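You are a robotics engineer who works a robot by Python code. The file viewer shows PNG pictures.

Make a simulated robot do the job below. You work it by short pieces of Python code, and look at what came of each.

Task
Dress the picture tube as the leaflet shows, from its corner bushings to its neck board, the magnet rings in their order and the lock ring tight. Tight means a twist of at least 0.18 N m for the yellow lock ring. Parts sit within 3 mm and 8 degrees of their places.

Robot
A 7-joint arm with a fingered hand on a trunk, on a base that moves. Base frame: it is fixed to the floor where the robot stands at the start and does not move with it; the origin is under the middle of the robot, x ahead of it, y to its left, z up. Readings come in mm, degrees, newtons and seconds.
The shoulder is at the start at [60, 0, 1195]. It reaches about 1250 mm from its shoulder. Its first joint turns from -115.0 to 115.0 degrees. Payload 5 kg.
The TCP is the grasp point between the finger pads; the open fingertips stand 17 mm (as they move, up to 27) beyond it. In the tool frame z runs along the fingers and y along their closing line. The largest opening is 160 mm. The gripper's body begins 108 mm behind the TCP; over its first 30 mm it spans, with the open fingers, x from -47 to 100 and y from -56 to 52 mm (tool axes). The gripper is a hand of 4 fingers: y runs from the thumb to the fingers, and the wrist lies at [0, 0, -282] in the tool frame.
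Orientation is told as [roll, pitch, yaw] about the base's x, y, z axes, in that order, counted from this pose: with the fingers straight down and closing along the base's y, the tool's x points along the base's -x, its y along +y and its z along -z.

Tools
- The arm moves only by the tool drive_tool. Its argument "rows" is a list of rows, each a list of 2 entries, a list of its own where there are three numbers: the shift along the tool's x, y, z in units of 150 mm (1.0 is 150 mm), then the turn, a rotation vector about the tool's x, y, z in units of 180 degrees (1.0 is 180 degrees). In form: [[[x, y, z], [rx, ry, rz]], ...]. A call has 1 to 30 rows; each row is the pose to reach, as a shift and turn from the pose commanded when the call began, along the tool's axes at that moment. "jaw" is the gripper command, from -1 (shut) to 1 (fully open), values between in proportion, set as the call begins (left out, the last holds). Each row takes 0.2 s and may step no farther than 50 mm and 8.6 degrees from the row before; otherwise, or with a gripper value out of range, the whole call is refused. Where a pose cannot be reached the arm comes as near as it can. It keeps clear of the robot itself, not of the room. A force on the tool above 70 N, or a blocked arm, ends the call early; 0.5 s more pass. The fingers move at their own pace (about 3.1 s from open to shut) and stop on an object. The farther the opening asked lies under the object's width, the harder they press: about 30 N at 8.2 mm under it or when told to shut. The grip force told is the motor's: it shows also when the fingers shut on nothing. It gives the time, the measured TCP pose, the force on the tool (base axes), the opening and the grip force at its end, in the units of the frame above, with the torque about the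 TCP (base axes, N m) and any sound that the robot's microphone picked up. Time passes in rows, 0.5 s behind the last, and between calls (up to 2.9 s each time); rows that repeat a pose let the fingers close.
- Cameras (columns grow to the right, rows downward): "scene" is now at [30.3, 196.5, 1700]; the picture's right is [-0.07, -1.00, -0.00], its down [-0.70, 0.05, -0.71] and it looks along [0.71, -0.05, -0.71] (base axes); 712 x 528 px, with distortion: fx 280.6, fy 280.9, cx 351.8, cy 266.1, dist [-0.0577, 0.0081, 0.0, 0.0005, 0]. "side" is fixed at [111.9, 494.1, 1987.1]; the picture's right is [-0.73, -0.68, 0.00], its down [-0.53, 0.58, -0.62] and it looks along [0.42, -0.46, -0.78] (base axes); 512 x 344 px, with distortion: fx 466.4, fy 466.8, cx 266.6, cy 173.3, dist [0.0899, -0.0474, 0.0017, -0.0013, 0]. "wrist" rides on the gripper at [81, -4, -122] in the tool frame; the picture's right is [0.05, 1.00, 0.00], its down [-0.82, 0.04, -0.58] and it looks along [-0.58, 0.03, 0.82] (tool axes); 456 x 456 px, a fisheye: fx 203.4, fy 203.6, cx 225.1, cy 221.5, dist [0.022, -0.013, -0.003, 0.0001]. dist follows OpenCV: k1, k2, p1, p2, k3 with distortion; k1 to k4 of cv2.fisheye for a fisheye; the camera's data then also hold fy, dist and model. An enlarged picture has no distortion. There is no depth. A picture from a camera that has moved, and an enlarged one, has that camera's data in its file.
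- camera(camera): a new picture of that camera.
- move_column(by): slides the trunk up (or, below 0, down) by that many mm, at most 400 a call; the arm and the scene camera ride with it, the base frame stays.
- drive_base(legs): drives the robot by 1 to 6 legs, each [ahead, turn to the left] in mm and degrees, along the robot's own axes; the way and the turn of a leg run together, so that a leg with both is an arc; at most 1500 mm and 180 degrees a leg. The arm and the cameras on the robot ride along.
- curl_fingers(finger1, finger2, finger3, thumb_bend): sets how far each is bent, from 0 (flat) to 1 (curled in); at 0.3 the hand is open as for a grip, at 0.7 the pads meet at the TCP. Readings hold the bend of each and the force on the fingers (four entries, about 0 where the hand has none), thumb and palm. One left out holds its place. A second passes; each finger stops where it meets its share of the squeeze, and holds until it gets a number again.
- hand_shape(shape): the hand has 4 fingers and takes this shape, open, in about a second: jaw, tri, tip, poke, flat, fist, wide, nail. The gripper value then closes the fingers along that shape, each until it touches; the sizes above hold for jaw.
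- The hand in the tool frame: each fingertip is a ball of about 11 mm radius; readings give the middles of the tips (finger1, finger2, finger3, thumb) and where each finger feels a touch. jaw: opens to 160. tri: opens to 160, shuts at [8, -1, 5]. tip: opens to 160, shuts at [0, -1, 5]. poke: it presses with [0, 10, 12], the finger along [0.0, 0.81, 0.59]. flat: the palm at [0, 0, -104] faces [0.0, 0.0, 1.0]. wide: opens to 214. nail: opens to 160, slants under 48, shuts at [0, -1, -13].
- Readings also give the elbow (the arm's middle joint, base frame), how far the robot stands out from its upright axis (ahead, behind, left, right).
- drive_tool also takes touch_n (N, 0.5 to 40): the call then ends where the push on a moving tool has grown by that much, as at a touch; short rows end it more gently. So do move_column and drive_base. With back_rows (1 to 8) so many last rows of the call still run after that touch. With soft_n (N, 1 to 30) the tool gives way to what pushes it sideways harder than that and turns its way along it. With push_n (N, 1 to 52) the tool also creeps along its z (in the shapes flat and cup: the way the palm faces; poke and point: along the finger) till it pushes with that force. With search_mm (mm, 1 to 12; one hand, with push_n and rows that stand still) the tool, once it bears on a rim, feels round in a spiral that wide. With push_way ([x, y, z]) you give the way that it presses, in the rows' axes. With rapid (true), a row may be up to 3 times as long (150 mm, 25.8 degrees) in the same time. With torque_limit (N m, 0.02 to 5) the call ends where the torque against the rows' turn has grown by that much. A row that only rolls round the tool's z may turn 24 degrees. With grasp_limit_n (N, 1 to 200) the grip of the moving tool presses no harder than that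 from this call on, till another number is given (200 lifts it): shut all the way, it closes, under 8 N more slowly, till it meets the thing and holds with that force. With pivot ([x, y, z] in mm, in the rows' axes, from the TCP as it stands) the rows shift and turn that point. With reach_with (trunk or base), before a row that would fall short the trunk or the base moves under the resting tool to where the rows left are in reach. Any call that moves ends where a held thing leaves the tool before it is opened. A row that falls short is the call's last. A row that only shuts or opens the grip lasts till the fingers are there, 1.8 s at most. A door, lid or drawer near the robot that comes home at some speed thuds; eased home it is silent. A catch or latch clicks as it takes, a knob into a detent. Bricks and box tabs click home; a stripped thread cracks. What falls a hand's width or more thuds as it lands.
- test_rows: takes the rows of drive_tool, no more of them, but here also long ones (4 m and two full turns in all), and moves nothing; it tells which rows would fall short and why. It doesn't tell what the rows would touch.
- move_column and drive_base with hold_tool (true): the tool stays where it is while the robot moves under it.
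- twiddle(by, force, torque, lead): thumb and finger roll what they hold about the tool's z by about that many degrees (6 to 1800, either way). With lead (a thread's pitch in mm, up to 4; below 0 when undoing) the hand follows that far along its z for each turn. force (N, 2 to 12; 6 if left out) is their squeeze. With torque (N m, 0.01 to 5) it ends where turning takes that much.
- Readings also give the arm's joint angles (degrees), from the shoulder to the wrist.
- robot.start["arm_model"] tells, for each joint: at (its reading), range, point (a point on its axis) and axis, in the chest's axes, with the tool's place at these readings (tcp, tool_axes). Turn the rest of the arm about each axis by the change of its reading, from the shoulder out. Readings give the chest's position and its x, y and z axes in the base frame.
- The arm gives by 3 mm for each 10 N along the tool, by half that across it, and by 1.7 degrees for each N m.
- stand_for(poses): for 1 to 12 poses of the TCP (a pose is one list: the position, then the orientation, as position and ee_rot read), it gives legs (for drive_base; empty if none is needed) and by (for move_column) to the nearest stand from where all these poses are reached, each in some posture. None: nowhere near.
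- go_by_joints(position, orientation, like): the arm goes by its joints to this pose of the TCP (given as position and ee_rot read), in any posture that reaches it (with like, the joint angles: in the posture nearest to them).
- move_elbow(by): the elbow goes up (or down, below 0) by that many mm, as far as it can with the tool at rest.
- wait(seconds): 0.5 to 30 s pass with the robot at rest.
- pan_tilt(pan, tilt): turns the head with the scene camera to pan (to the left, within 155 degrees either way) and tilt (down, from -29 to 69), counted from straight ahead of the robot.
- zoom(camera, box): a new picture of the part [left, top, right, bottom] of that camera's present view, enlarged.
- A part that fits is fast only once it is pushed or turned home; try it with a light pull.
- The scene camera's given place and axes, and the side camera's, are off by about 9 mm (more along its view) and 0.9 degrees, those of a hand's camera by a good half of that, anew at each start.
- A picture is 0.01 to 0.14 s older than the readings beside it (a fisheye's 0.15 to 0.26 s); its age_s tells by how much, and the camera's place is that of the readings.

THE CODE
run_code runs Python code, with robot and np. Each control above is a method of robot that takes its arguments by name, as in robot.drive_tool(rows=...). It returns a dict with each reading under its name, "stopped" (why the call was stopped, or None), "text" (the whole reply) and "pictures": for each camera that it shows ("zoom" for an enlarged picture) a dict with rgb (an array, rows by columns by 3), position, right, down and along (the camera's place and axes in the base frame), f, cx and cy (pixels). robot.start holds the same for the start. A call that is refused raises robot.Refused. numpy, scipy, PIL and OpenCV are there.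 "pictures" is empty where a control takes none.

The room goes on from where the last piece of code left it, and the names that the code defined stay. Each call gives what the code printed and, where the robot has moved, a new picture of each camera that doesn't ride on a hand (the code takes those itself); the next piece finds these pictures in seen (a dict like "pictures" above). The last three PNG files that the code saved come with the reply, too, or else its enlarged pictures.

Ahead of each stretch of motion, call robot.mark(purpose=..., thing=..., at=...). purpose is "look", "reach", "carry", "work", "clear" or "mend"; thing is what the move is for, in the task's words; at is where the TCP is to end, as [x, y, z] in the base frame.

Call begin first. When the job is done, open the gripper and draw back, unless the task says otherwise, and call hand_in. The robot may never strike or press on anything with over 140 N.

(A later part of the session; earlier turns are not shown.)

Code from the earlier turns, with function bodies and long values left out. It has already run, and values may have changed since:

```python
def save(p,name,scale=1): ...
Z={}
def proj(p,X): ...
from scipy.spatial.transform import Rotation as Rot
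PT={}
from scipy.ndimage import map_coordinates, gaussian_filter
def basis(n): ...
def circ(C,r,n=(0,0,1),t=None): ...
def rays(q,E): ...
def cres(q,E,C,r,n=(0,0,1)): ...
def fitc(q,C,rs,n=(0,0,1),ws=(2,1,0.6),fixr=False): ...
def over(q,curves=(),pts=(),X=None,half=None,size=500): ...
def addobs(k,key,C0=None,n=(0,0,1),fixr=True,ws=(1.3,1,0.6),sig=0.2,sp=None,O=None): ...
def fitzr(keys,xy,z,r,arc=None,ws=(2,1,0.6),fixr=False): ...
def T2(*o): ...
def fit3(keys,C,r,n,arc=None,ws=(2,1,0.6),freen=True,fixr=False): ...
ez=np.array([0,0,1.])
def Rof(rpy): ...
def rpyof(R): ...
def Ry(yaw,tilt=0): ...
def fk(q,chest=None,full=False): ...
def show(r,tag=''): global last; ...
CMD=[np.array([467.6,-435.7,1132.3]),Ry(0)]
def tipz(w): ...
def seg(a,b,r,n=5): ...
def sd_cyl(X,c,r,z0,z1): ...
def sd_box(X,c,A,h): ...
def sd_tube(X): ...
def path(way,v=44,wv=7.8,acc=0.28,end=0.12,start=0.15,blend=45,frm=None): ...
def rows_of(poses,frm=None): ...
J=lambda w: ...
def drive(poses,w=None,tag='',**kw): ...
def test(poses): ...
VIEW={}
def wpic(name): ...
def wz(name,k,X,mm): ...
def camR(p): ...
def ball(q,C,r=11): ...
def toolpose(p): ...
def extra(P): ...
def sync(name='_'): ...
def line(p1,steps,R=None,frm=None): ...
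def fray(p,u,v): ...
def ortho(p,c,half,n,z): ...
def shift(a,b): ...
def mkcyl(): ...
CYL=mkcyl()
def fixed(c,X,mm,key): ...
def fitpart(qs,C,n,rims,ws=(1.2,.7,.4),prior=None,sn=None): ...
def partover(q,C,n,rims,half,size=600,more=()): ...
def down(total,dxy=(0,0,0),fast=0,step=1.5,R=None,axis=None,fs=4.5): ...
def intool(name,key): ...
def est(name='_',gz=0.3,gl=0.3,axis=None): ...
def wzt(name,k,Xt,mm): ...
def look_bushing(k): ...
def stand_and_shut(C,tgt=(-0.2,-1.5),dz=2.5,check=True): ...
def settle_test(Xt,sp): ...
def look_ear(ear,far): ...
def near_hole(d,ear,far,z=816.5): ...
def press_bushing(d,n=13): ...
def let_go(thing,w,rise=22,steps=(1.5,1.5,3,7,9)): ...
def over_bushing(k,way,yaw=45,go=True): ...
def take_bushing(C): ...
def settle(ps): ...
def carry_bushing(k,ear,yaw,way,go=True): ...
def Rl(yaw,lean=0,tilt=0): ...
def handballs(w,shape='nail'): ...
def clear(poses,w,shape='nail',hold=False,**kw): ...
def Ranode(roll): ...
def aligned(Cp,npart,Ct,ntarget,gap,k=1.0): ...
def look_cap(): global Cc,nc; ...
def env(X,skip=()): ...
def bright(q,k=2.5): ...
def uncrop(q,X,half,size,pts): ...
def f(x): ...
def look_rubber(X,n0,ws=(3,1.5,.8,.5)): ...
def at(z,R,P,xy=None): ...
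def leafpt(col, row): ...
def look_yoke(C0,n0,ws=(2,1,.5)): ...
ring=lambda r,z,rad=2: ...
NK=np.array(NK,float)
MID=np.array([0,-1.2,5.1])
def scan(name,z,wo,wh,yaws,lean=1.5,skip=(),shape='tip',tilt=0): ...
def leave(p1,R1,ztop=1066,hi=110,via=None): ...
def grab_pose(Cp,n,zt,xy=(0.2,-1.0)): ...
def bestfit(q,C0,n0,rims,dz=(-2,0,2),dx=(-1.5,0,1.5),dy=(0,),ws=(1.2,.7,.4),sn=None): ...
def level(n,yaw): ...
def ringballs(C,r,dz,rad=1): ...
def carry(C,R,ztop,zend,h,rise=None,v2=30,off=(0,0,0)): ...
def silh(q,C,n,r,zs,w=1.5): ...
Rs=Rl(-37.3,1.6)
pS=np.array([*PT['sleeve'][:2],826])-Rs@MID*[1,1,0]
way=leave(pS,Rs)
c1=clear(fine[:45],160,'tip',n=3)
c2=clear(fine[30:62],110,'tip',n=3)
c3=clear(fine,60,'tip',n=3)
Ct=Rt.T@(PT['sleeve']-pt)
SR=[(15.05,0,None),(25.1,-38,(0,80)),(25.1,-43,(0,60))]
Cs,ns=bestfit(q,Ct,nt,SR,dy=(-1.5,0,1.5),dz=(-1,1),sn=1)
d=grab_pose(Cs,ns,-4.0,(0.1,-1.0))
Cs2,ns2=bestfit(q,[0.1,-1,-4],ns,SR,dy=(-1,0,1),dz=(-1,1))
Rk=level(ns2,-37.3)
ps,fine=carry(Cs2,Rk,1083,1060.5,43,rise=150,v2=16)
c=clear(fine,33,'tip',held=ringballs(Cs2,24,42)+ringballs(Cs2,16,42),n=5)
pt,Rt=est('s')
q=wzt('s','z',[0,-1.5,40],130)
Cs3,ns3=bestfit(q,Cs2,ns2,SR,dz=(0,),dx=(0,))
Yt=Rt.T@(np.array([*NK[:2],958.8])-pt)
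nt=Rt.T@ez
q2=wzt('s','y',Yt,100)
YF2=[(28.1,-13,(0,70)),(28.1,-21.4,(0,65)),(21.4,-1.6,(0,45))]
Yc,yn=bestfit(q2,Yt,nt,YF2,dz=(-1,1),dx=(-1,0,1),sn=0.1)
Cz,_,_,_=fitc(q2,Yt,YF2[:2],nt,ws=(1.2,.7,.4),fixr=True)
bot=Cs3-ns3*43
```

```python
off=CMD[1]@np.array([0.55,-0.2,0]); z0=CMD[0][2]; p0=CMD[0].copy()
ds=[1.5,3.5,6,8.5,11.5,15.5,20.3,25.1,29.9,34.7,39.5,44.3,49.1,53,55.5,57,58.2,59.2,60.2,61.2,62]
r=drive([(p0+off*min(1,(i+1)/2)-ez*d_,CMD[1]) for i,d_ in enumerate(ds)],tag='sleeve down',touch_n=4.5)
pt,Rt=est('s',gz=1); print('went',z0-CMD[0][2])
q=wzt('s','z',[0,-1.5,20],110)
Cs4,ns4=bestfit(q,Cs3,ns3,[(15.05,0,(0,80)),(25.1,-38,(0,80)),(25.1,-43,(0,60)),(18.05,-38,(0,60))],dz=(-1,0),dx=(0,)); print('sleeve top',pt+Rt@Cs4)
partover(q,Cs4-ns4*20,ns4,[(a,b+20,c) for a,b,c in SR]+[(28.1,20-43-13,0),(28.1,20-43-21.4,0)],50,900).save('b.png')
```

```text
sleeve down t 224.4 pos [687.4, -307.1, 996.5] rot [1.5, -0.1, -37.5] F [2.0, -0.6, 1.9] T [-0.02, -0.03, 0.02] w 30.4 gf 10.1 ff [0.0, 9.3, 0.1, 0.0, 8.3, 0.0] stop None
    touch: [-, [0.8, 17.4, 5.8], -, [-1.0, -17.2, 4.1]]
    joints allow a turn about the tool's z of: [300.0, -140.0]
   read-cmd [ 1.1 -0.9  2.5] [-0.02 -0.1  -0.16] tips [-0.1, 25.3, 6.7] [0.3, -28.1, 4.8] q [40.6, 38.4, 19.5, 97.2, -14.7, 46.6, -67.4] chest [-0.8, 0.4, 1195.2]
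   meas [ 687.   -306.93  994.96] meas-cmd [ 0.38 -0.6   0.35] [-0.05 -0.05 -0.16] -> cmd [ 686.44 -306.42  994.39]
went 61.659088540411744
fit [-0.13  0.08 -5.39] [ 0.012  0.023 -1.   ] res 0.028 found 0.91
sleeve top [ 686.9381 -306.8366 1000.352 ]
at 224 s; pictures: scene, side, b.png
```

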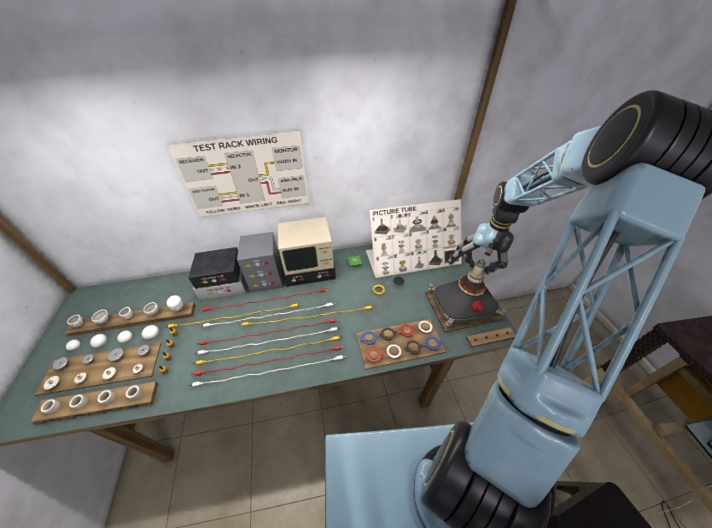

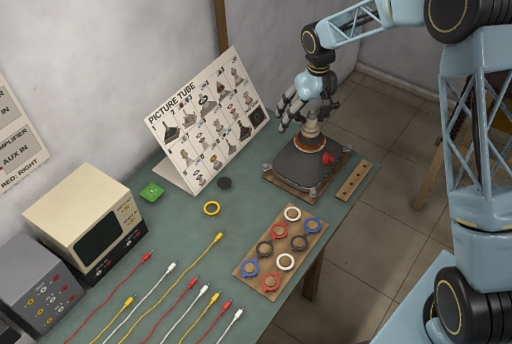

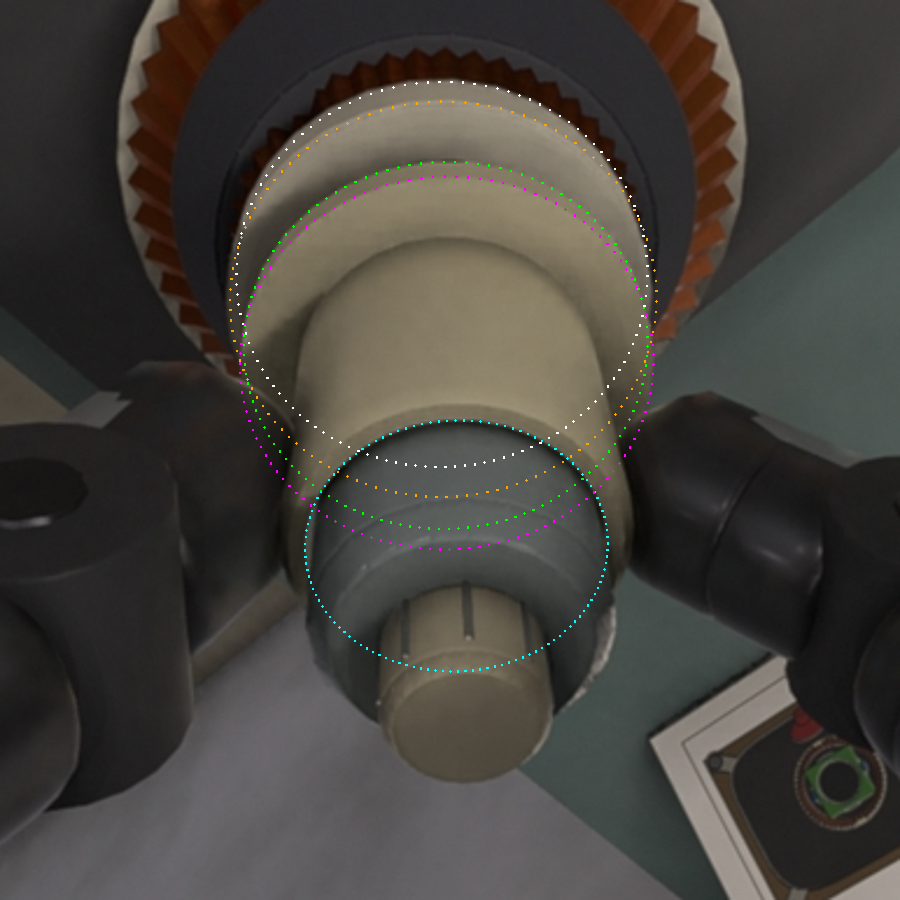

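```python
CYL['seat_sleeve']=(NK,18.05,958,1001); CYL['seat_sleevef']=(NK,25.1,958,963)
r=let_go('beige sleeve',62,rise=24,steps=(1,2,4,8,9))
pt,Rt=est('s'); q=wzt('s','z',[0,-1.5,30],110); Ct=Rt.T@(np.array([*NK[:2],1001])-pt)
SR2=[(15.05,0,(0,80)),(25.1,-38,(0,80)),(25.1,-43,(0,60)),(18.05,-38,(0,60))]
C5,n5=bestfit(q,Ct,Rt.T@ez,SR2,dz=(-1,0,1),dx=(0,)); print('sleeve top',pt+Rt@C5,Rt@n5)
partover(q,C5-n5*15,n5,[(a,b+15,c) for a,b,c in SR2],50,900).save('a.png')
MR_=[(25.85,0,(0,28)),(25.85,0,(180,28)),(25.85,0,(90,25)),(25.85,0,(-90,25)),(18.4,0,None)]
def goto_ring(name,label,yaw=-37.3,w=62,z=806):
    R=Rl(yaw,1.6); p=np.array([*PT[name][:2],z])-R@MID*[1,1,0]
    way=leave(p,R); ps=settle(path(way,start=0.3,end=0.1)); c=clear(path(way,v=6,wv=2),w,'tip',n=3); print(len(ps),c)
    assert c[0][0]>6
    robot.mark(purpose='reach',thing=label,at=[*p[:2].round().tolist(),784])
    return drive(ps,w=w,tag='to '+name)
r=goto_ring('black1','first black magnet ring')
pt,Rt=est('m'); Ct=Rt.T@(PT['black1']-pt); nt=Rt.T@ez
q=wzt('m','z',Ct,100)
Cm,nm=bestfit(bright(q),Ct,nt,MR_,dy=(-1.5,0,1.5),dz=(-1,1),sn=1); print('exp',Ct,'world',pt+Rt@Cm)
partover(bright(q),Cm,nm,MR_,48,900).save('b.png')
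```

```text
let go t 225.9 pos [687.0, -304.2, 1019.6] rot [1.5, -0.1, -37.5] F [0.5, 0.2, -0.1] T [0.02, 0.02, -0.04] w 60.6 gf 0.1 ff [0.1, 0.0, 0.1, 0.1, 0.0, 0.1] stop None
    joints allow a turn about the tool's z of: [300.0, -140.0]
   read-cmd [0.6 2.2 1.2] [-0.01 -0.09 -0.13] tips [0.4, 40.7, 5.7] [-0.5, -42.8, 3.5] q [40.9, 36.8, 19.9, 96.7, -14.0, 48.7, -67.9] chest [-0.5, 0.2, 1195.1]
   meas [ 686.61 -305.43 1018.32] meas-cmd [ 0.18  0.99 -0.07] [ 0.    0.01 -0.11] -> cmd [ 686.49 -306.12 1018.37]
fit [-1.5  -0.86 16.73] [ 0.01   0.024 -1.   ] res 0.034 found 0.92
sleeve top [ 687.4561 -307.0336 1001.5951] [-0.0073  0.0046  1.    ]
18 [(15.3, 'pinch', 'black1', 91), (15.7, 'pinch', 'neck', 0), (15.7, 'pinch', 'seat_sleeve', 0)]
to black1 t 229.7 pos [574.1, 25.7, 807.0] rot [1.6, 0.2, -37.2] F [0.1, -0.3, -1.0] T [-0.02, -0.01, -0.01] w 61.3 gf 0.0 ff [0.1, 0.0, 0.0, 0.1, 0.0, 0.0] stop None
    joints allow a turn about the tool's z of: [290.0, -190.0]
   read-cmd [-1.   2.5  1. ] [0.12 0.16 0.1 ] tips [0.4, 40.7, 5.7] [-0.5, -42.8, 3.5] q [5.4, 43.3, 8.5, 125.0, -22.1, 11.9, -30.5] chest [-0.7, 0.5, 1195.2]
   meas [573.55  24.31 805.82] meas-cmd [-1.5   1.12 -0.18] [0.12 0.13 0.12] -> cmd [574.61  23.53 805.95]
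fit [-0.06 -3.24 28.82] [ 0.002  0.027 -1.   ] res 0.047 found 0.96
exp [-1.2877 -1.8349 27.5656] world [572.6033  22.0054 776.9782]
at 230 s; pictures: scene, side, a.png, b.png
```

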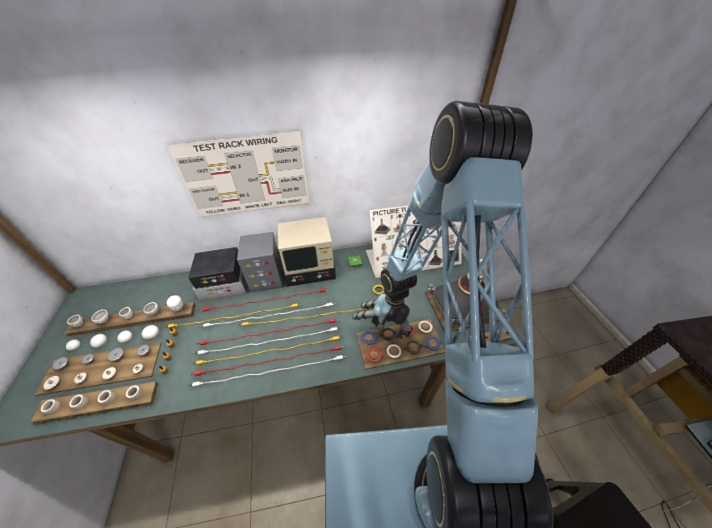

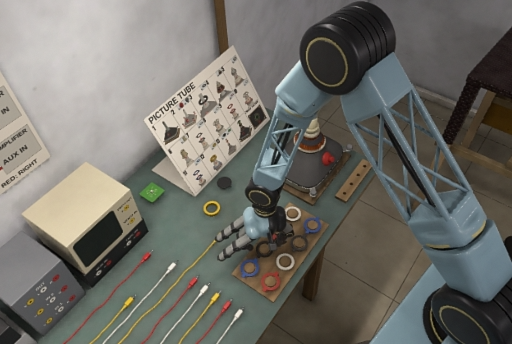

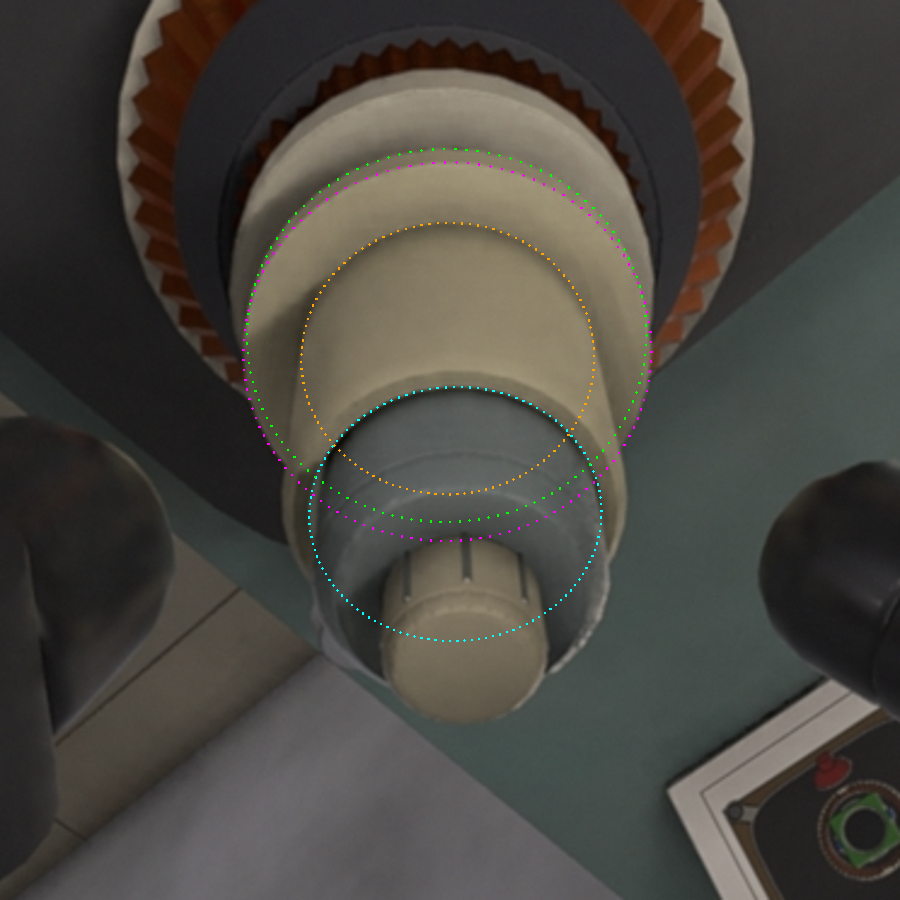

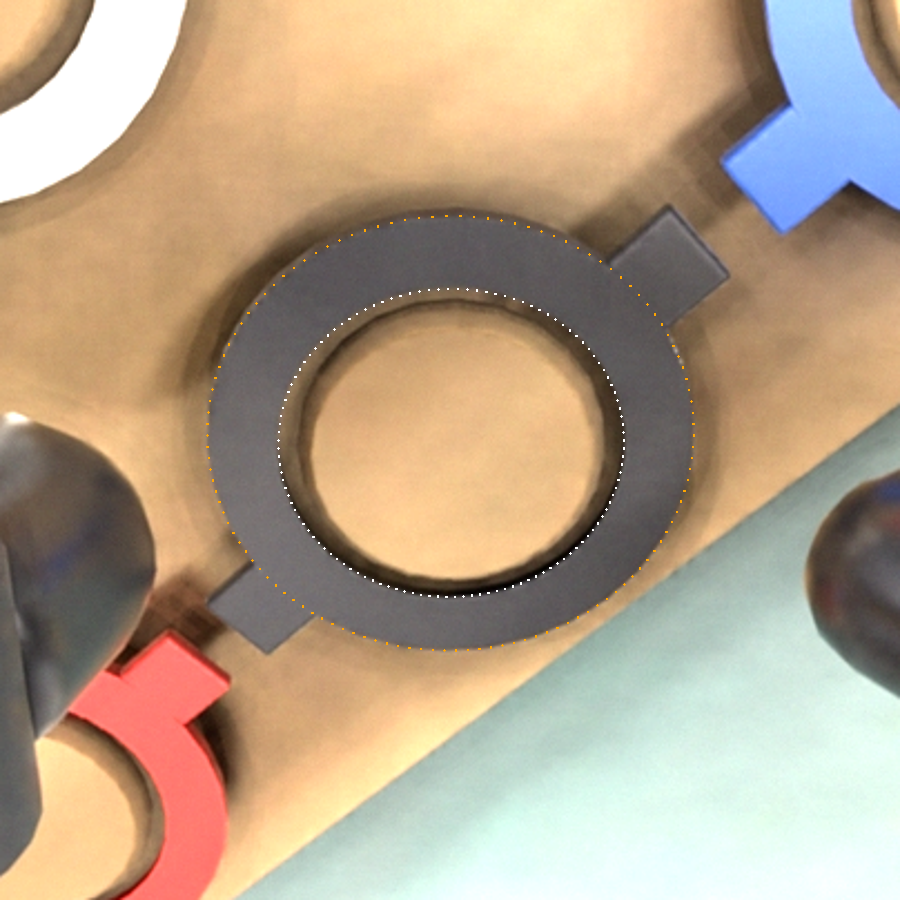

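```python
def tabs(q,C,n,Rt,guess=97.7,r=31.5):
    """azimuths (base frame) of the two tabs' side edges"""
    img=gaussian_filter(q['rgb'].astype(float),(.8,.8,0)); out=[]
    for g in (guess,guess+180):
        es=[]
        for rr in (r-2,r-1,r,r+1,r+2):
            t=np.arange(-22,22.01,.1); U=np.stack([np.cos(np.radians(g+t)),np.sin(np.radians(g+t)),0*t],1)@Rt; U=U-np.outer(U@n,n)
            G=proj(q,C+rr*U); V=np.stack([map_coordinates(img[...,c],[G[:,1],G[:,0]],order=1,mode='nearest') for c in range(3)],-1)
            gr=np.linalg.norm(np.gradient(V,axis=0),axis=1); hw=int(round(np.degrees(np.arcsin(TABW/2/rr))*10))
            s=np.sqrt(gr[:-2*hw]*gr[2*hw:]); es.append(g+t[int(np.argmax(s))+hw])
        out.append(np.median(es)-g+guess)
    return np.round(out,1)
TABW=9.6
print('tabs az',tabs(q,Cm,nm,Rt))
d=grab_pose(Cm,nm,5.6,(0.0,-1.0)); print(d)
r=drive(line(CMD[0]+d,[6,7,5,2.5,1.2,.8,.6]),tag='down to ring',touch_n=2.5)
pt,Rt=est('m',gz=1 if r['stopped'] else .3)
q=wzt('m','z',[0,-1,6],100); Cm2,nm2=bestfit(bright(q),[0,-1,6],nm,MR_,dy=(-1,1),dz=(-1,0,1),sn=1); print('world',pt+Rt@Cm2)
partover(bright(q),Cm2,nm2,MR_,48,900).save('b.png')
```

```text
tabs az [97.7 97.8]
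[ -0.9313  -1.291  -23.2769]
down to ring t 231.7 pos [573.4, 23.0, 785.2] rot [1.6, 0.3, -37.1] F [0.1, -0.2, 0.8] T [0.02, 0.02, 0.0] w 60.9 gf 0.0 ff [0.0, 0.0, 0.1, 0.0, 0.6, 0.1] stop stopped in row 7: the force on the tool changed by as much as was asked; the commanded pose now lies on the row's line, as far along as the tool got
    touch: [-, -, -, [-4.3, -48.4, 18.0]]
    joints allow a turn about the tool's z of: [290.0, -190.0]
    stopped in row 7: the force on the tool changed by as much as was asked; the commanded pose now lies on the row's line, as far along as the tool got
   read-cmd [-0.3  0.8  2.5] [0.16 0.21 0.18] tips [0.4, 40.7, 5.7] [-0.5, -42.8, 3.5] q [4.4, 45.8, 7.1, 124.4, -22.5, 9.9, -30.1] chest [-0.7, 0.5, 1195.2]
   meas [573.3   21.91 784.43] meas-cmd [-0.37 -0.32  1.77] [0.08 0.16 0.2 ] -> cmd [573.56  22.14 784.43]
fit [-0.2  -0.53  6.43] [-0.001  0.029 -1.   ] res 0.039 found 0.99
world [573.3685  21.6307 777.9926]
at 232 s; pictures: scene, side, b.png
```

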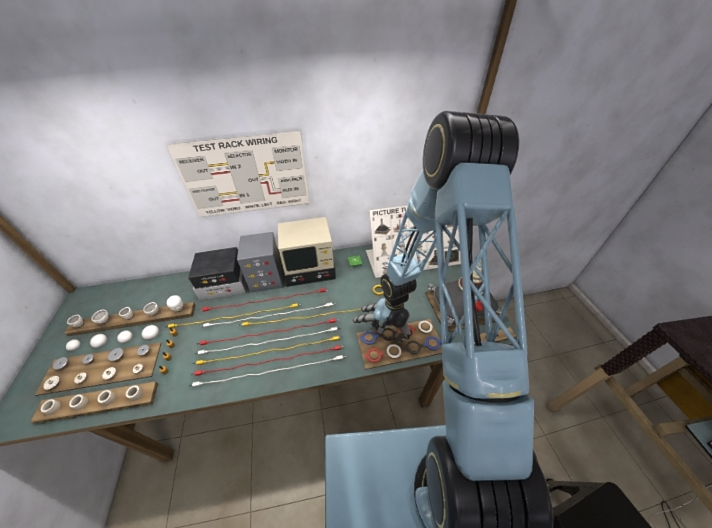

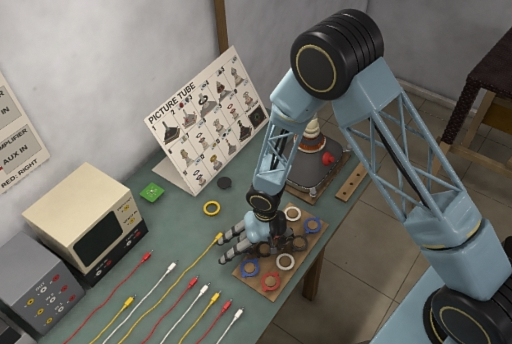

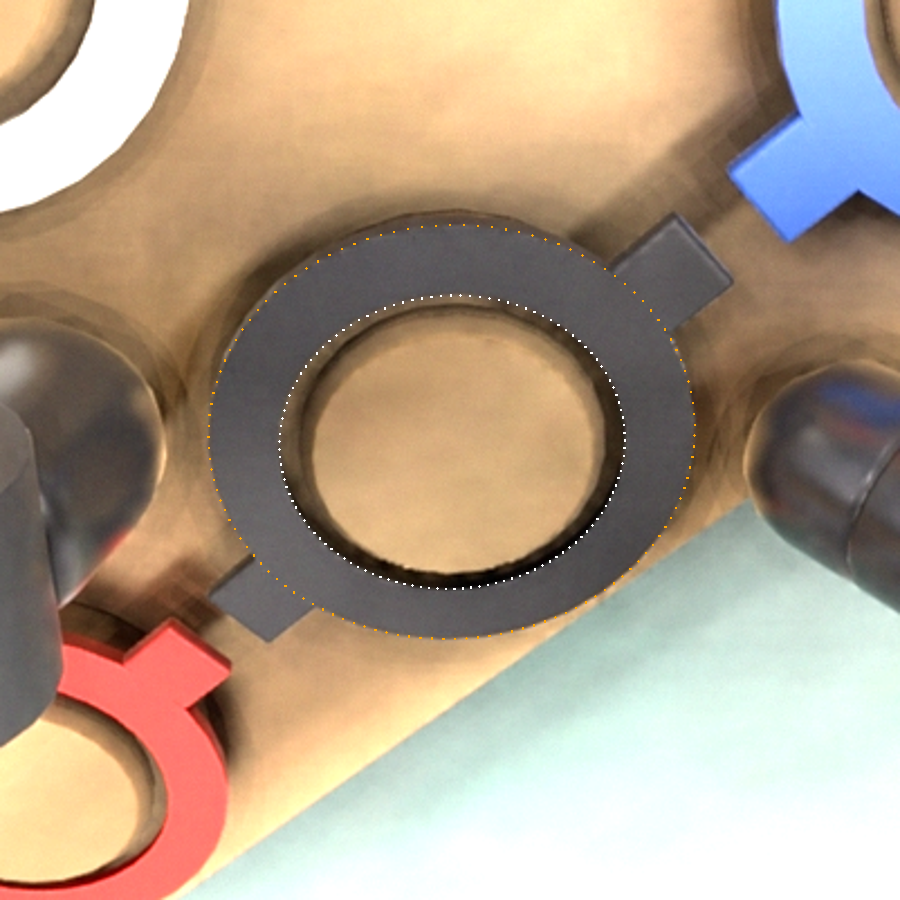

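```python
def pinch_lift(label,zseat,n0,br=2.5,rims=None,dz=0.3,f=8):
    r=drive([(CMD[0]-[0,0,dz],CMD[1])],tag='pinch',jaw=-1,grasp_limit_n=f)
    robot.mark(purpose='carry',thing=label,at=[687,-306,round(zseat+6)])
    r=drive(settle(line(CMD[0]+[0,0,20],[3,7,7,3])),tag='lift')
    pt,Rt=est('m'); q=wzt('m','z',[0,-1,6],100)
    C,n=bestfit(bright(q,br),[0,-0.6,6.2],n0,rims or MRh,dy=(-1,1),dz=(-1.5,0,1.5))
    partover(bright(q,br),C,n,MR_,48,900).save('b.png'); return C,n,q,Rt
MRh=[(25.85,0,(0,28)),(25.85,0,(180,28)),(18.4,0,None)]
Cm3,nm3,q,Rt=pinch_lift('first black magnet ring',966,nm2); print('tabs az',tabs(q,Cm3,nm3,Rt))
```

```text
pinch t 233.2 pos [573.4, 23.0, 785.3] rot [1.6, 0.3, -37.1] F [-0.4, -0.8, 0.6] T [0.0, 0.03, -0.01] w 45.1 gf 8.0 ff [0.0, 6.9, 0.0, 0.0, 7.1, 0.0] stop None
    touch: [-, [0.0, 24.6, 7.8], -, [0.1, -26.3, 6.6]]
    joints allow a turn about the tool's z of: [290.0, -190.0]
   read-cmd [-0.2  0.9  1.2] [0.14 0.18 0.14] tips [-0.4, 31.8, 6.5] [0.5, -35.9, 4.3] q [4.4, 45.8, 7.1, 124.4, -22.5, 9.8, -30.1] chest [-0.7, 0.5, 1195.2]
lift t 234.8 pos [573.9, 24.9, 805.4] rot [1.6, 0.3, -37.1] F [0.7, 1.0, -0.3] T [0.02, -0.03, 0.02] w 39.1 gf 7.8 ff [0.0, 19.3, 0.0, 0.1, 5.0, 0.0] stop None
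    touch: [-, [0.0, 27.1, 15.7], -, [0.7, -21.9, 5.5]]
    joints allow a turn about the tool's z of: [290.0, -190.0]
   read-cmd [0.3 2.8 1.3] [0.14 0.18 0.14] tips [0.4, 28.2, 6.5] [0.7, -32.3, 3.1] q [5.5, 43.6, 8.4, 125.1, -22.2, 11.6, -30.5] chest [-0.7, 0.5, 1195.2]
   meas [573.77  23.31 804.03] meas-cmd [ 0.2   1.18 -0.11] [0.16 0.12 0.08] -> cmd [573.62  22.49 804.1 ]
fit [1.92 0.38 6.94] [-0.001  0.063 -0.998] res 0.060 found 0.82
tabs az [ 97.4 103.2]
at 235 s; pictures: scene, side, b.png
```

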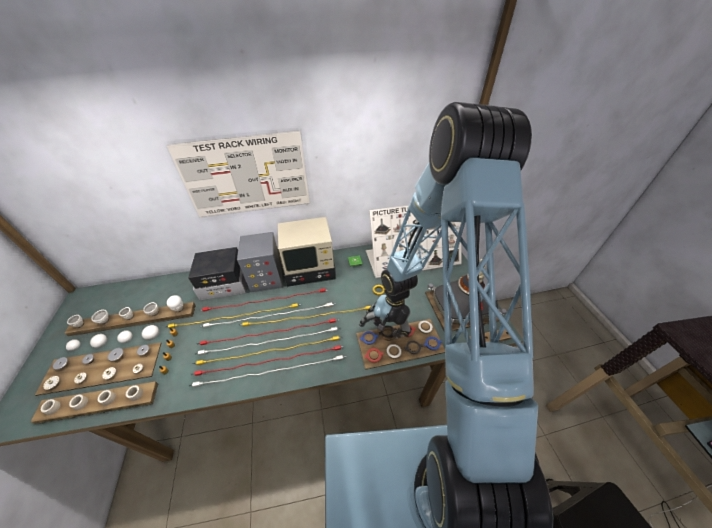

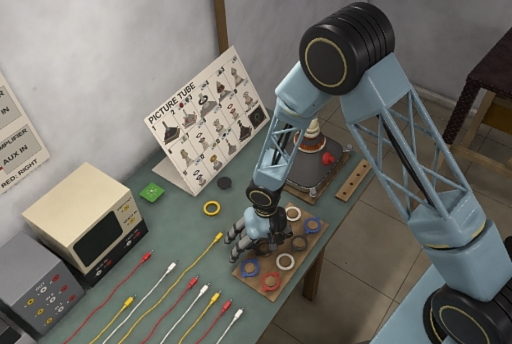

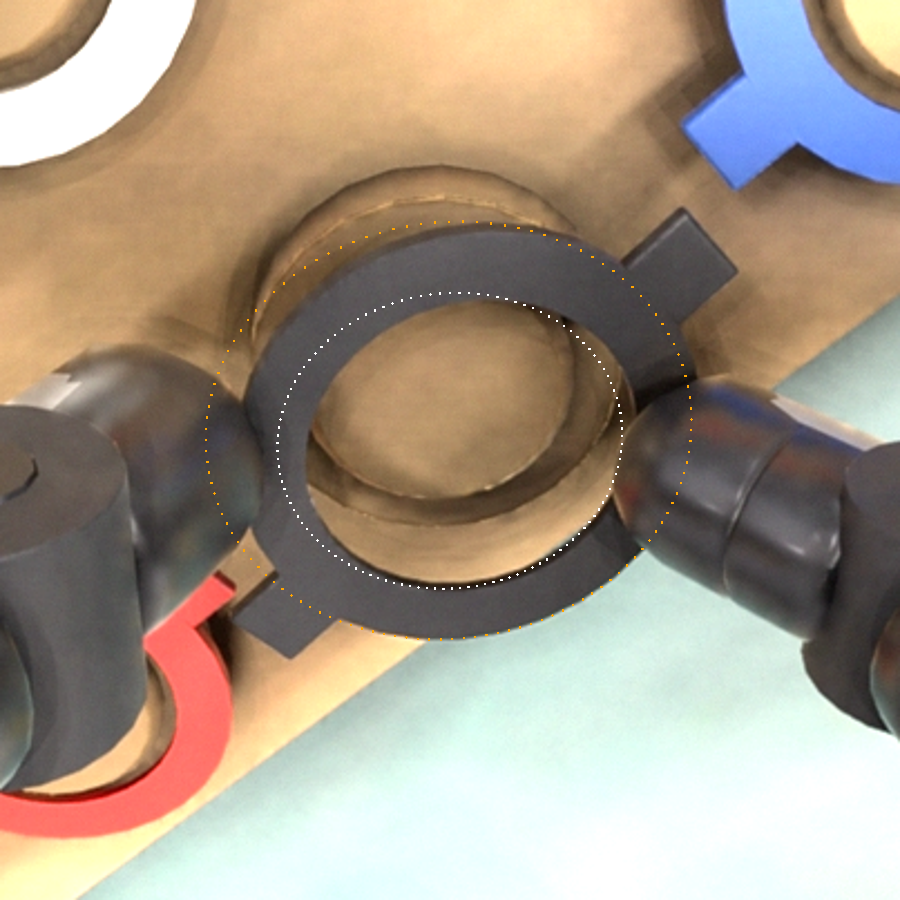

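```python
n0=np.array([0,0.2,-1]);n0/=np.linalg.norm(n0)
Cm3,nm3=bestfit(bright(q),[0,2.5,9.5],n0,MRh,dy=(-1,1),dz=(-1.5,0,1.5)); pt,Rt=VIEW['m']['tool']; print('ring world',pt+Rt@Cm3)
Bt=Rt.T@(np.array([573.3,21.8,778.2])-pt); Bc,rs,e,_=fitc(bright(q),Bt,[(15.6,0,(180,70))],Rt.T@ez,ws=(2,1,.5)); print('boss',Bt,Bc,rs)
partover(bright(q),Cm3,nm3,MR_,48,900,more=[circ(Bt,15.6,Rt.T@ez),circ(Bt+[0,0,3],22,Rt.T@ez)]).save('b.png')
```

```text
fit [-1.    3.04 11.26] [ 0.017  0.177 -0.984] res 0.034 found 0.87
ring world [576.5002  25.0057 792.9012]
boss [-0.4502 -1.884  25.8191] [-0.2397 -1.1201 25.8425] [np.float64(16.37432616992396)]
at 235 s; pictures: b.png
```

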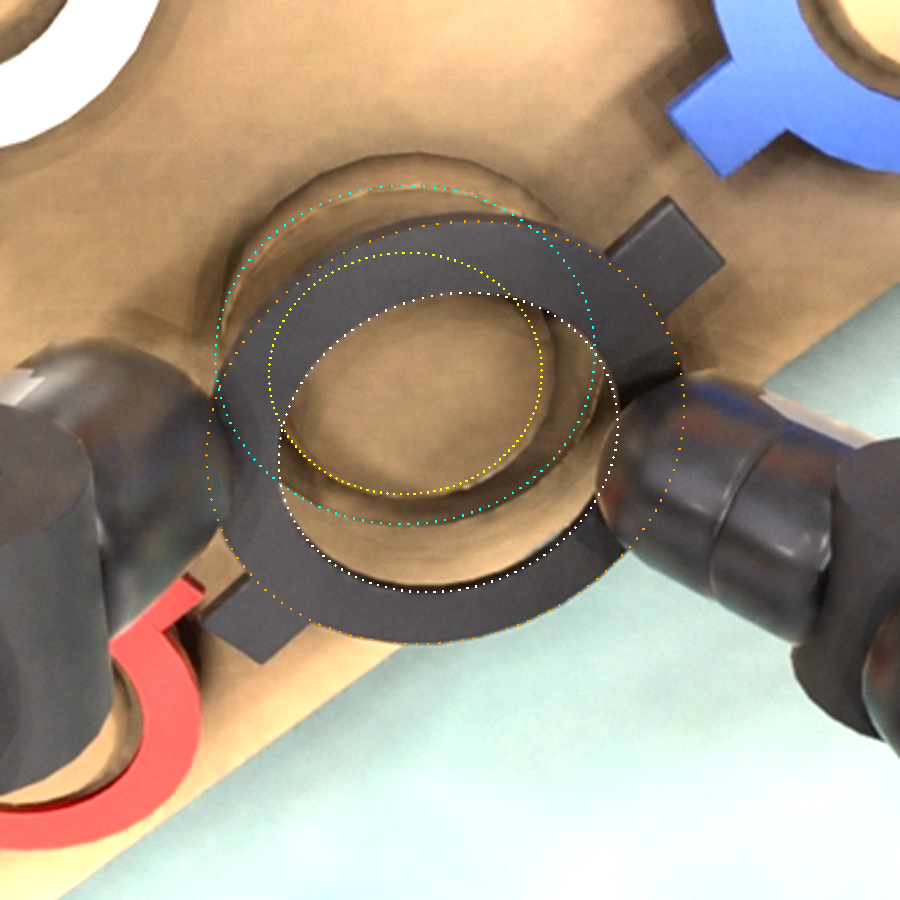

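```python
ORDER=['black1','black2','white1','red1','red2','white2','blue1','blue2']
for k in ORDER: CYL['ped_'+k]=(PT[k],22,758.7,775.2); CYL['pedb_'+k]=(PT[k],16.3,758.7,778.2)
def ringscan(k,yaws,gone,lean=1.7):
    for y in yaws:
        R=Rl(y,lean); p=PT[k]-R@np.array([0,-0.3,-10.])
        sk=[k,'ped_'+k,'pedb_'+k,'table','ringboard']+gone
        a=clear((p,R),50,'nail',skip=sk,n=3); b=clear((p+[0,0,4],R),42,'nail',hold=True,skip=sk+['ped'],n=2)
        print(k,y,[x[:3] for x in a],'| relaxed',[x[:3] for x in b])
for i,k in enumerate(ORDER): ringscan(k,[-37.3,52.7] if 'white' not in k else [-82,-60,-37.3,-15,8,30,52.7],ORDER[:i])
Rb=CMD[1]@Rot.from_euler('x',-7,degrees=True).as_matrix()
Bw=CMD[0]+CMD[1]@np.array([-0.3,-1.3,25.8]); pb=Bw+[0,0,0.3]-Rb@Cm3
print(pb,Rb@nm3,clear((pb,Rb),62,'tip',hold=True,skip=['black1','ped_black1','pedb_black1'],n=5))
```

```text
black1 -37.3 [(2.8, 'fingers', 'black2'), (7.8, 'fingers', 'ped_black2'), (9.2, 'fingers', 'black2tab1')] | relaxed [(6.5, 'idle', 'blue1'), (8.5, 'fingers', 'black2')]
black1 52.7 [(-8.3, 'idle', 'red2tab1'), (-4.2, 'idle', 'red2'), (0.6, 'idle', 'ped_red2')] | relaxed [(-8.9, 'idle', 'red2'), (-3.7, 'idle', 'red2tab-1')]
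black2 -37.3 [(-3.1, 'idle', 'blue1tab-1'), (0.5, 'idle', 'ped_black1'), (4.9, 'idle', 'blue1')] | relaxed [(0.9, 'idle', 'red1tab1'), (6.5, 'idle', 'white2')]
black2 52.7 [(2.8, 'fingers', 'white1'), (7.8, 'fingers', 'ped_white1'), (11.2, 'fingers', 'pedb_white1')] | relaxed [(6.6, 'idle', 'white2'), (8.5, 'fingers', 'white1')]
white1 -82 [(-7.3, 'fingers', 'blue2'), (-4.1, 'fingers', 'ped_blue2'), (-3.8, 'fingers', 'pedb_blue2')] | relaxed [(-3.0, 'fingers', 'blue2'), (2.2, 'pinch', 'blue2')]
white1 -60 [(-3.8, 'fingers', 'blue2'), (-1.0, 'fingers', 'blue2tab-1'), (0.3, 'fingers', 'ped_blue2')] | relaxed [(0.5, 'fingers', 'blue2'), (4.7, 'fingers', 'blue2tab-1')]
white1 -37.3 [(12.8, 'fingers', 'blue2'), (12.9, 'fingers', 'blue2tab-1'), (14.3, 'fingers', 'earNL')] | relaxed [(6.6, 'idle', 'red1'), (14.4, 'fingers', 'blue2')]
white1 -15 [(-13.8, 'fingers', 'seat_earNL'), (-13.2, 'fingers', 'earNL'), (-0.7, 'idle', 'ped_black1')] | relaxed [(-11.6, 'idle', 'red1'), (-9.6, 'fingers', 'seat_earNL')]
white1 8 [(-6.2, 'fingers', 'tube'), (-6.0, 'pinch', 'red1tab-1'), (-2.6, 'fingers', 'red1tab-1')] | relaxed [(-3.1, 'idle', 'red1'), (-1.6, 'fingers', 'tube')]
white1 30 [(-5.4, 'fingers', 'tube'), (-5.2, 'idle', 'ped_black2'), (-2.1, 'idle', 'pedb_black2')] | relaxed [(-11.8, 'idle', 'red1'), (-5.9, 'idle', 'red1tab1')]
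white1 52.7 [(0.5, 'idle', 'ped_black2'), (5.0, 'idle', 'white2'), (5.1, 'idle', 'pedb_black2')] | relaxed [(0.8, 'idle', 'blue2tab1'), (6.5, 'idle', 'red1')]
red1 -37.3 [(2.8, 'fingers', 'blue2'), (7.8, 'fingers', 'ped_blue2'), (9.2, 'fingers', 'blue2tab1')] | relaxed [(8.5, 'fingers', 'blue2'), (13.7, 'fingers', 'blue2tab1')]
red1 52.7 [(-4.4, 'idle', 'white2'), (-3.2, 'idle', 'red2tab-1'), (0.5, 'idle', 'ped_white2')] | relaxed [(-9.1, 'idle', 'white2'), (8.0, 'idle', 'red2tab-1')]
red2 -37.3 [(14.1, 'fingers', 'white2'), (15.1, 'fingers', 'blue1'), (16.4, 'pinch', 'white2')] | relaxed [(0.8, 'idle', 'blue1tab1'), (7.1, 'idle', 'blue1')]
red2 52.7 [(7.7, 'fingers', 'ped_black1'), (11.1, 'fingers', 'pedb_black1'), (12.7, 'fingers', 'blue1')] | relaxed [(14.3, 'fingers', 'blue1'), (15.7, 'fingers', 'white2')]
white2 -82 [(1.8, 'fingers', 'ped_black1'), (2.7, 'fingers', 'pedb_black1'), (5.5, 'pinch', 'ped_black1')] | relaxed [(5.1, 'idle', 'blue1tab-1'), (9.5, 'idle', 'blue1')]
white2 -60 [(-8.8, 'idle', 'blue1'), (-3.9, 'idle', 'ped_blue1'), (-0.2, 'idle', 'pedb_blue1')] | relaxed [(-20.1, 'idle', 'blue1'), (0.8, 'idle', 'blue1tab-1')]
white2 -37.3 [(-8.3, 'idle', 'blue1tab1'), (-4.2, 'idle', 'blue1'), (0.7, 'idle', 'ped_blue1')] | relaxed [(-8.8, 'idle', 'blue1'), (-3.8, 'idle', 'blue1tab-1')]
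white2 -15 [(-9.4, 'idle', 'blue1'), (-9.4, 'idle', 'blue1tab1'), (-5.4, 'idle', 'ped_blue1')] | relaxed [(-20.1, 'idle', 'blue1'), (-2.4, 'idle', 'blue1tab1')]
white2 8 [(-3.8, 'fingers', 'pedb_black2'), (-3.4, 'fingers', 'ped_black2'), (2.7, 'fingers', 'ped_red2')] | relaxed [(8.1, 'idle', 'blue1'), (24.9, 'idle', 'blue1tab1')]
white2 30 [(0.7, 'fingers', 'ped_black2'), (1.9, 'fingers', 'pedb_black2'), (7.6, 'fingers', 'ped_red2')] | relaxed [(43.4, 'idle', 'blue1'), (48.0, 'fingers', 'blue2tab1')]
white2 52.7 [(7.8, 'fingers', 'ped_red1'), (11.2, 'fingers', 'pedb_red1'), (17.3, 'fingers', 'ped_black1')] | relaxed [(65.6, 'pinch', 'blue1tab-1'), (67.1, 'fingers', 'blue1tab-1')]
blue1 -37.3 [(7.7, 'fingers', 'ped_white2'), (11.1, 'fingers', 'pedb_white2'), (17.3, 'fingers', 'ped_red2')] | relaxed [(22.9, 'idle', 'cable2'), (31.1, 'idle', 'cable1')]
blue1 52.7 [(18.8, 'fingers', 'ped_black1'), (20.0, 'fingers', 'ped_red2'), (20.9, 'pinch', 'ped_black1')] | relaxed [(68.6, 'fingers', 'plug'), (73.3, 'fingers', 'plug2')]
blue2 -37.3 [(0.6, 'idle', 'ped_red1'), (5.2, 'idle', 'pedb_red1'), (9.5, 'idle', 'ped_black1')] | relaxed [(67.1, 'pinch', 'tubeboard'), (68.5, 'palm', 'seat_earNL')]
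blue2 52.7 [(0.8, 'fingers', 'seat_earNL'), (1.6, 'fingers', 'earNL'), (15.1, 'fingers', 'tubeboard')] | relaxed [(2.8, 'fingers', 'seat_earNL'), (4.2, 'fingers', 'earNL')]
[569.8553  18.7427 789.2509] [0.0042 0.0311 0.9995] [(0.7, 'pinch', 'ringboard', 0), (7.0, 'pinch', 'table', 0), (9.9, 'fingers', 'black2', 0), (10.5, 'fingers', 'ringboard', 0), (11.6, 'pinch', 'white2', 0)]
at 235 s; pictures: none, as the robot has not moved
```

```python
def best_yaws(k,gone,yaws,zt=-8.5,top=4):
    out=[]
    for y in yaws:
        for lean in (1.7,3,4.5):
            R=Rl(y,lean); p=PT[k]-R@np.array([0,-0.3,zt-(lean-1.7)*.45])
            sk=[k,'ped_'+k,'pedb_'+k,'table','ringboard']+gone
            a=clear((p,R),50,'nail',skip=sk,n=6); b=clear((p+[0,0,8],R),42,'nail',hold=True,skip=sk+['ped'],n=1)
            sa=min((x[0]+(5 if x[2].startswith('ped') else 0),x[1],x[2]) for x in a)
            out.append((round(min(sa[0],b[0][0]),1),y,lean,sa,b[0][:3]))
    out.sort(reverse=True); seen_=[]
    for o in out:
        if all(abs(o[1]-s)>8 for s in seen_): print(k,o); seen_.append(o[1])
        if len(seen_)>=top: break
Y=list(range(-100,-21,3))+list(range(38,101,3))
for order in (['black1','black2'],['black2','black1']):
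    for i,k in enumerate(order): best_yaws(k,order[:i],Y,top=3)
    print()
g=['black1','black2']
for k in ('white1','white2'): best_yaws(k,g,list(range(-100,101,3)),top=3)
```

```text
black1 (4.8, -46, 1.7, (4.8, 'idle', 'plug2'), (10.6, 'idle', 'plug'))
black1 (3.9, -34, 1.7, (3.9, 'fingers', 'black2'), (5.0, 'idle', 'blue1'))
black1 (-0.3, -55, 1.7, (-0.3, 'fingers', 'white2'), (5.7, 'idle', 'plug'))
black2 (5.2, 62, 1.7, (5.2, 'fingers', 'red1tab-1'), (11.0, 'fingers', 'red1'))
black2 (3.8, 50, 1.7, (3.8, 'fingers', 'white1'), (5.6, 'idle', 'white2'))
black2 (3.7, -43, 4.5, (3.7, 'idle', 'blue1tab-1'), (3.8, 'idle', 'red1tab1'))

black2 (5.2, 62, 1.7, (5.2, 'fingers', 'red1tab-1'), (11.0, 'fingers', 'red1'))
black2 (3.8, 50, 1.7, (3.8, 'fingers', 'white1'), (5.6, 'idle', 'white2'))
black2 (-0.4, -82, 4.5, (0.0, 'fingers', 'red1'), (-0.4, 'idle', 'red1'))
black1 (10.1, -40, 4.5, (10.1, 'fingers', 'white2'), (12.9, 'idle', 'blue1'))
black1 (3.6, -49, 1.7, (3.6, 'idle', 'plug'), (7.9, 'idle', 'plug'))
black1 (2.8, -31, 4.5, (8.0, 'fingers', 'red1'), (2.8, 'idle', 'blue1'))

white1 (11.0, -40, 1.7, (11.0, 'fingers', 'blue2'), (11.6, 'idle', 'red1'))
white1 (5.9, 50, 4.5, (5.9, 'idle', 'white2'), (6.6, 'idle', 'blue2tab1'))
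white1 (3.7, -49, 1.7, (3.7, 'fingers', 'blue2tab-1'), (9.8, 'fingers', 'blue2'))
white2 (8.6, -82, 4.5, (9.1, 'fingers', 'ped_black1'), (8.6, 'idle', 'blue1tab-1'))
white2 (6.4, 74, 1.7, (6.4, 'fingers', 'red1tab1'), (14.3, 'fingers', 'red1tab1'))
white2 (5.0, 62, 1.7, (5.0, 'fingers', 'red1tab1'), (13.4, 'fingers', 'red1tab1'))
at 235 s; pictures: none, as the robot has not moved
```

```python
robot.mark(purpose='mend',thing='first black magnet ring',at=pb.round().tolist())
p0=CMD[0].copy(); mid=np.array([pb[0],pb[1],pb[2]+7])
ps=line(mid,[1,2,2],R=Rb); ps+=line(pb+[0,0,0.3],[3,2,1,.7],frm=ps[-1])
r=drive(ps,tag='set back',touch_n=1.5)
est('m',gz=0.7)
p0=CMD[0].copy(); Rn=Rl(-41,1.7); pu=np.array([*PT['black1'][:2],814])+[0,0,0]
ps=[(p0,CMD[1])]+line(p0+[0,0,1],[1])+path([(p0+[0,0,12],None,6),(pu,Rn)],frm=(p0+[0,0,1],CMD[1]),end=0.15,v=20,wv=5)
r=drive(ps,w=60,tag='open, rise')
print(clear((CMD[0],CMD[1]),160,'tip'))
r=show(robot.hand_shape(shape='nail'),'nail')
pt,Rt=est('m'); Ct=Rt.T@(np.array([573.4,21.8,778.1])-pt); nt=Rt.T@ez
q=wzt('m','z',Ct,100)
Cm,nm=bestfit(bright(q),Ct,nt,MR_,dx=(-2,-1,0,1,2),dy=(-2,0,2),dz=(0,)); print('exp',Ct,'world',pt+Rt@Cm,Rt@nm,'tabs',tabs(q,Cm,nm,Rt))
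partover(bright(q),Cm,nm,MR_,48,900).save('b.png')
```

```text
set back t 236.6 pos [569.0, 19.5, 791.8] rot [8.5, -0.1, -37.1] F [0.3, 0.9, -0.2] T [0.0, 0.03, 0.0] w 39.1 gf 8.0 ff [0.0, 18.6, 0.1, 0.1, 5.1, 0.0] stop None
    touch: [-, [-0.1, 27.0, 17.0], -, [0.2, -21.6, 6.0]]
    joints allow a turn about the tool's z of: [300.0, -190.0]
   read-cmd [-0.9  0.8  2.2] [-0.21 -0.1   0.12] tips [0.4, 28.2, 6.5] [0.7, -32.3, 3.1] q [12.1, 45.3, 11.7, 127.9, -23.5, 2.9, -33.7] chest [-0.6, 0.5, 1195.2]
   meas [569.25  19.25 790.08] meas-cmd [-0.61  0.51  0.53] [-0.16 -0.11  0.12] -> cmd [569.67  18.89 789.92]
open, rise t 239.1 pos [575.4, 23.1, 815.7] rot [2.1, 0.1, -41.0] F [-0.6, -0.1, -0.7] T [-0.01, -0.02, 0.0] w 60.8 gf 0.0 ff [0.1, 0.0, 0.0, 0.1, 0.0, 0.0] stop None
    joints allow a turn about the tool's z of: [280.0, -190.0]
   read-cmd [1.  0.7 1.7] [ 0.37 -0.19 -0.  ] tips [-1.1, 41.0, 6.5] [-0.2, -43.5, 3.9] q [5.5, 42.3, 8.3, 125.5, -20.1, 11.9, -28.7] chest [0.7, -0.4, 1194.0]
[(16.0, 'pinch', 'black2', 0), (16.0, 'pinch', 'pedb_black2', 0), (18.2, 'pinch', 'black2tab1', 0), (19.0, 'pinch', 'ped_black2', 0)]
nail t 239.9 pos [575.5, 23.1, 815.5] rot [2.1, 0.1, -41.0] F [-0.1, 0.6, 0.4] T [-0.01, 0.01, 0.01] w 159.8 gf 0.0 ff [0.1, 0.0, 0.1, 0.0, 0.0, 0.0] stop None
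   meas [574.42  21.89 814.51] meas-cmd [ 0.   -0.46  0.51] [ 0.35 -0.2  -0.05] -> cmd [574.42  22.21 814.15]
fit [ 1.22 -1.53 36.17] [-0.     0.038 -0.999] res 0.038 found 0.94
exp [ 0.5647 -2.173  36.1791] world [573.3298  22.7174 778.1335] [0.0021 0.0001 1.    ] tabs [97.4 97.5]
at 240 s; pictures: scene, side, b.png
```

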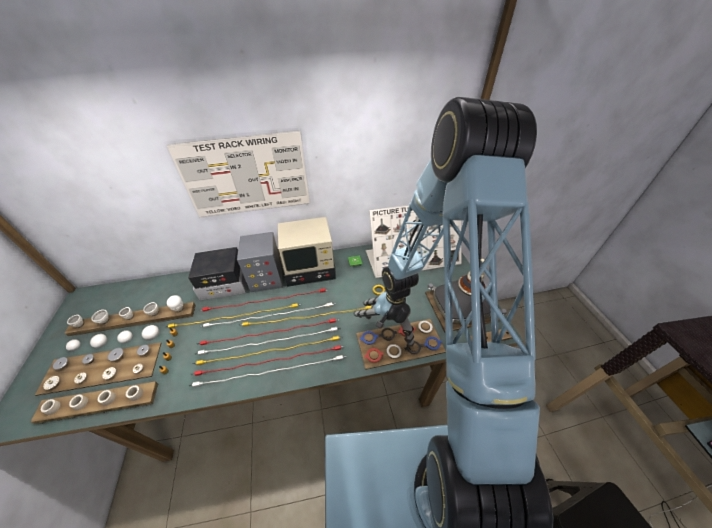

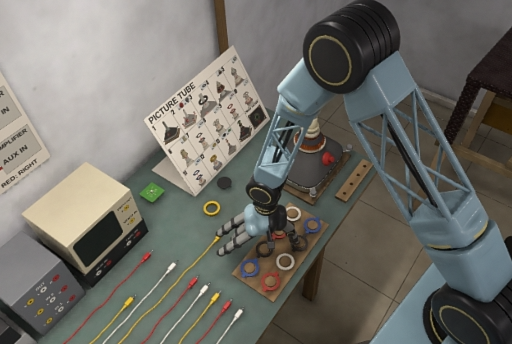

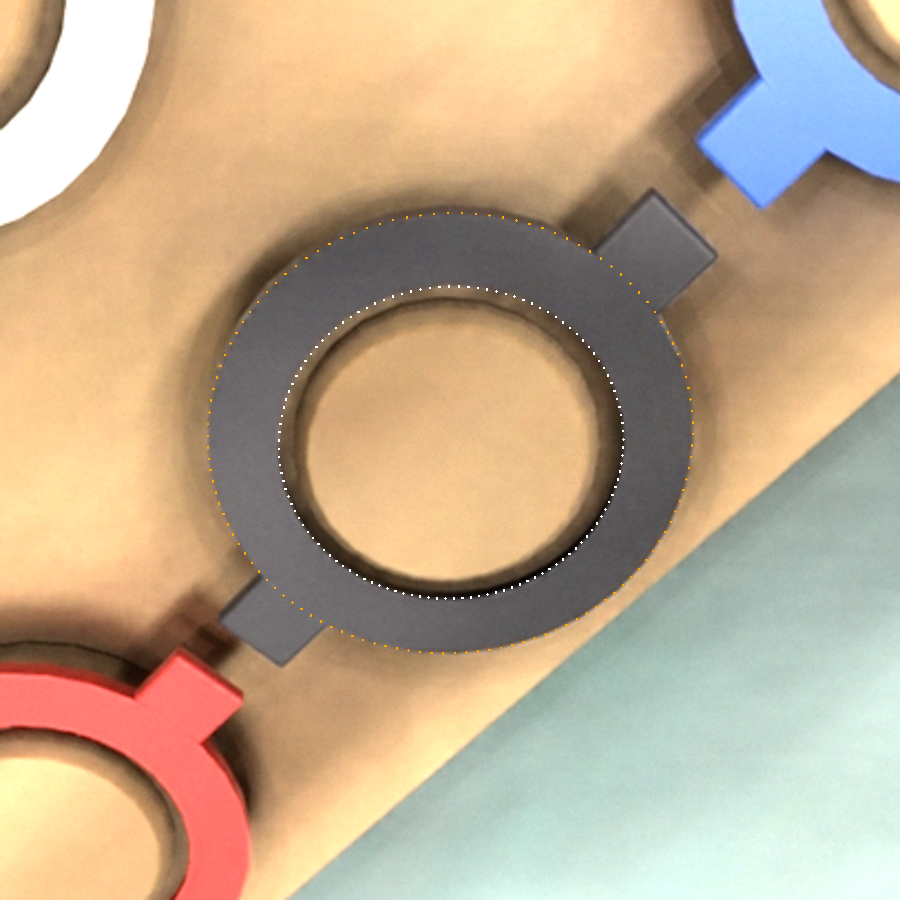

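```python
Rn=Rl(-41,1.7); W=CMD[0]+CMD[1]@Cm
pg=W-Rn@np.array([0,-0.3,-8.5]); print('grip pose',pg)
robot.mark(purpose='reach',thing='first black magnet ring',at=pg.round().tolist())
ps=line(pg+[0,0,33],[.5,1,1,1,1,1,1,1,1.5,2],R=Rn); ps+=line(pg+[0,0,17],[4,6,4,2],frm=ps[-1])
r=drive(settle(ps),w=54.5,tag='nail over ring')
pt,Rt=est('m')
Ct=Rt.T@(W-pt); q=wzt('m','z',Ct,110)
Cm,nm=bestfit(bright(q),Ct,Rt.T@ez,MRh,dy=(-1,1),dz=(-1,1),sn=1); print('world',pt+Rt@Cm,Rt@nm)
partover(bright(q),Cm,nm,MR_,54,900).save('b.png')
fixed('side',pg+[0,0,30],220,'d_h'); save(Z['d_h'],'a.png',2)
```

```text
grip pose [573.5857  23.132  769.4672]
nail over ring t 245.6 pos [573.3, 23.8, 787.0] rot [2.1, 0.1, -41.0] F [0.2, 0.0, -0.8] T [0.0, -0.02, -0.01] w 54.9 gf 0.1 ff [0.0, 0.0, 0.0, 0.0, 0.1, 0.1] stop None
    joints allow a turn about the tool's z of: [290.0, -190.0]
   read-cmd [-0.3  0.7  0.5] [ 0.37 -0.19 -0.  ] tips [-0.1, 37.3, -6.2] [-0.5, -40.3, -9.5] q [3.9, 45.5, 6.5, 124.8, -20.5, 9.1, -28.0] chest [0.8, -0.6, 1194.0]
   meas [573.41  23.23 786.62] meas-cmd [-0.18  0.1   0.16] [ 0.35 -0.16  0.03] -> cmd [573.53  23.16 786.51]
fit [-0.37 -0.91  7.76] [-0.009  0.039 -0.999] res 0.027 found 0.95
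world [573.331   22.4853 778.7844] [ 0.0107 -0.005   0.9999]
at 246 s; pictures: scene, side, b.png, a.png
```

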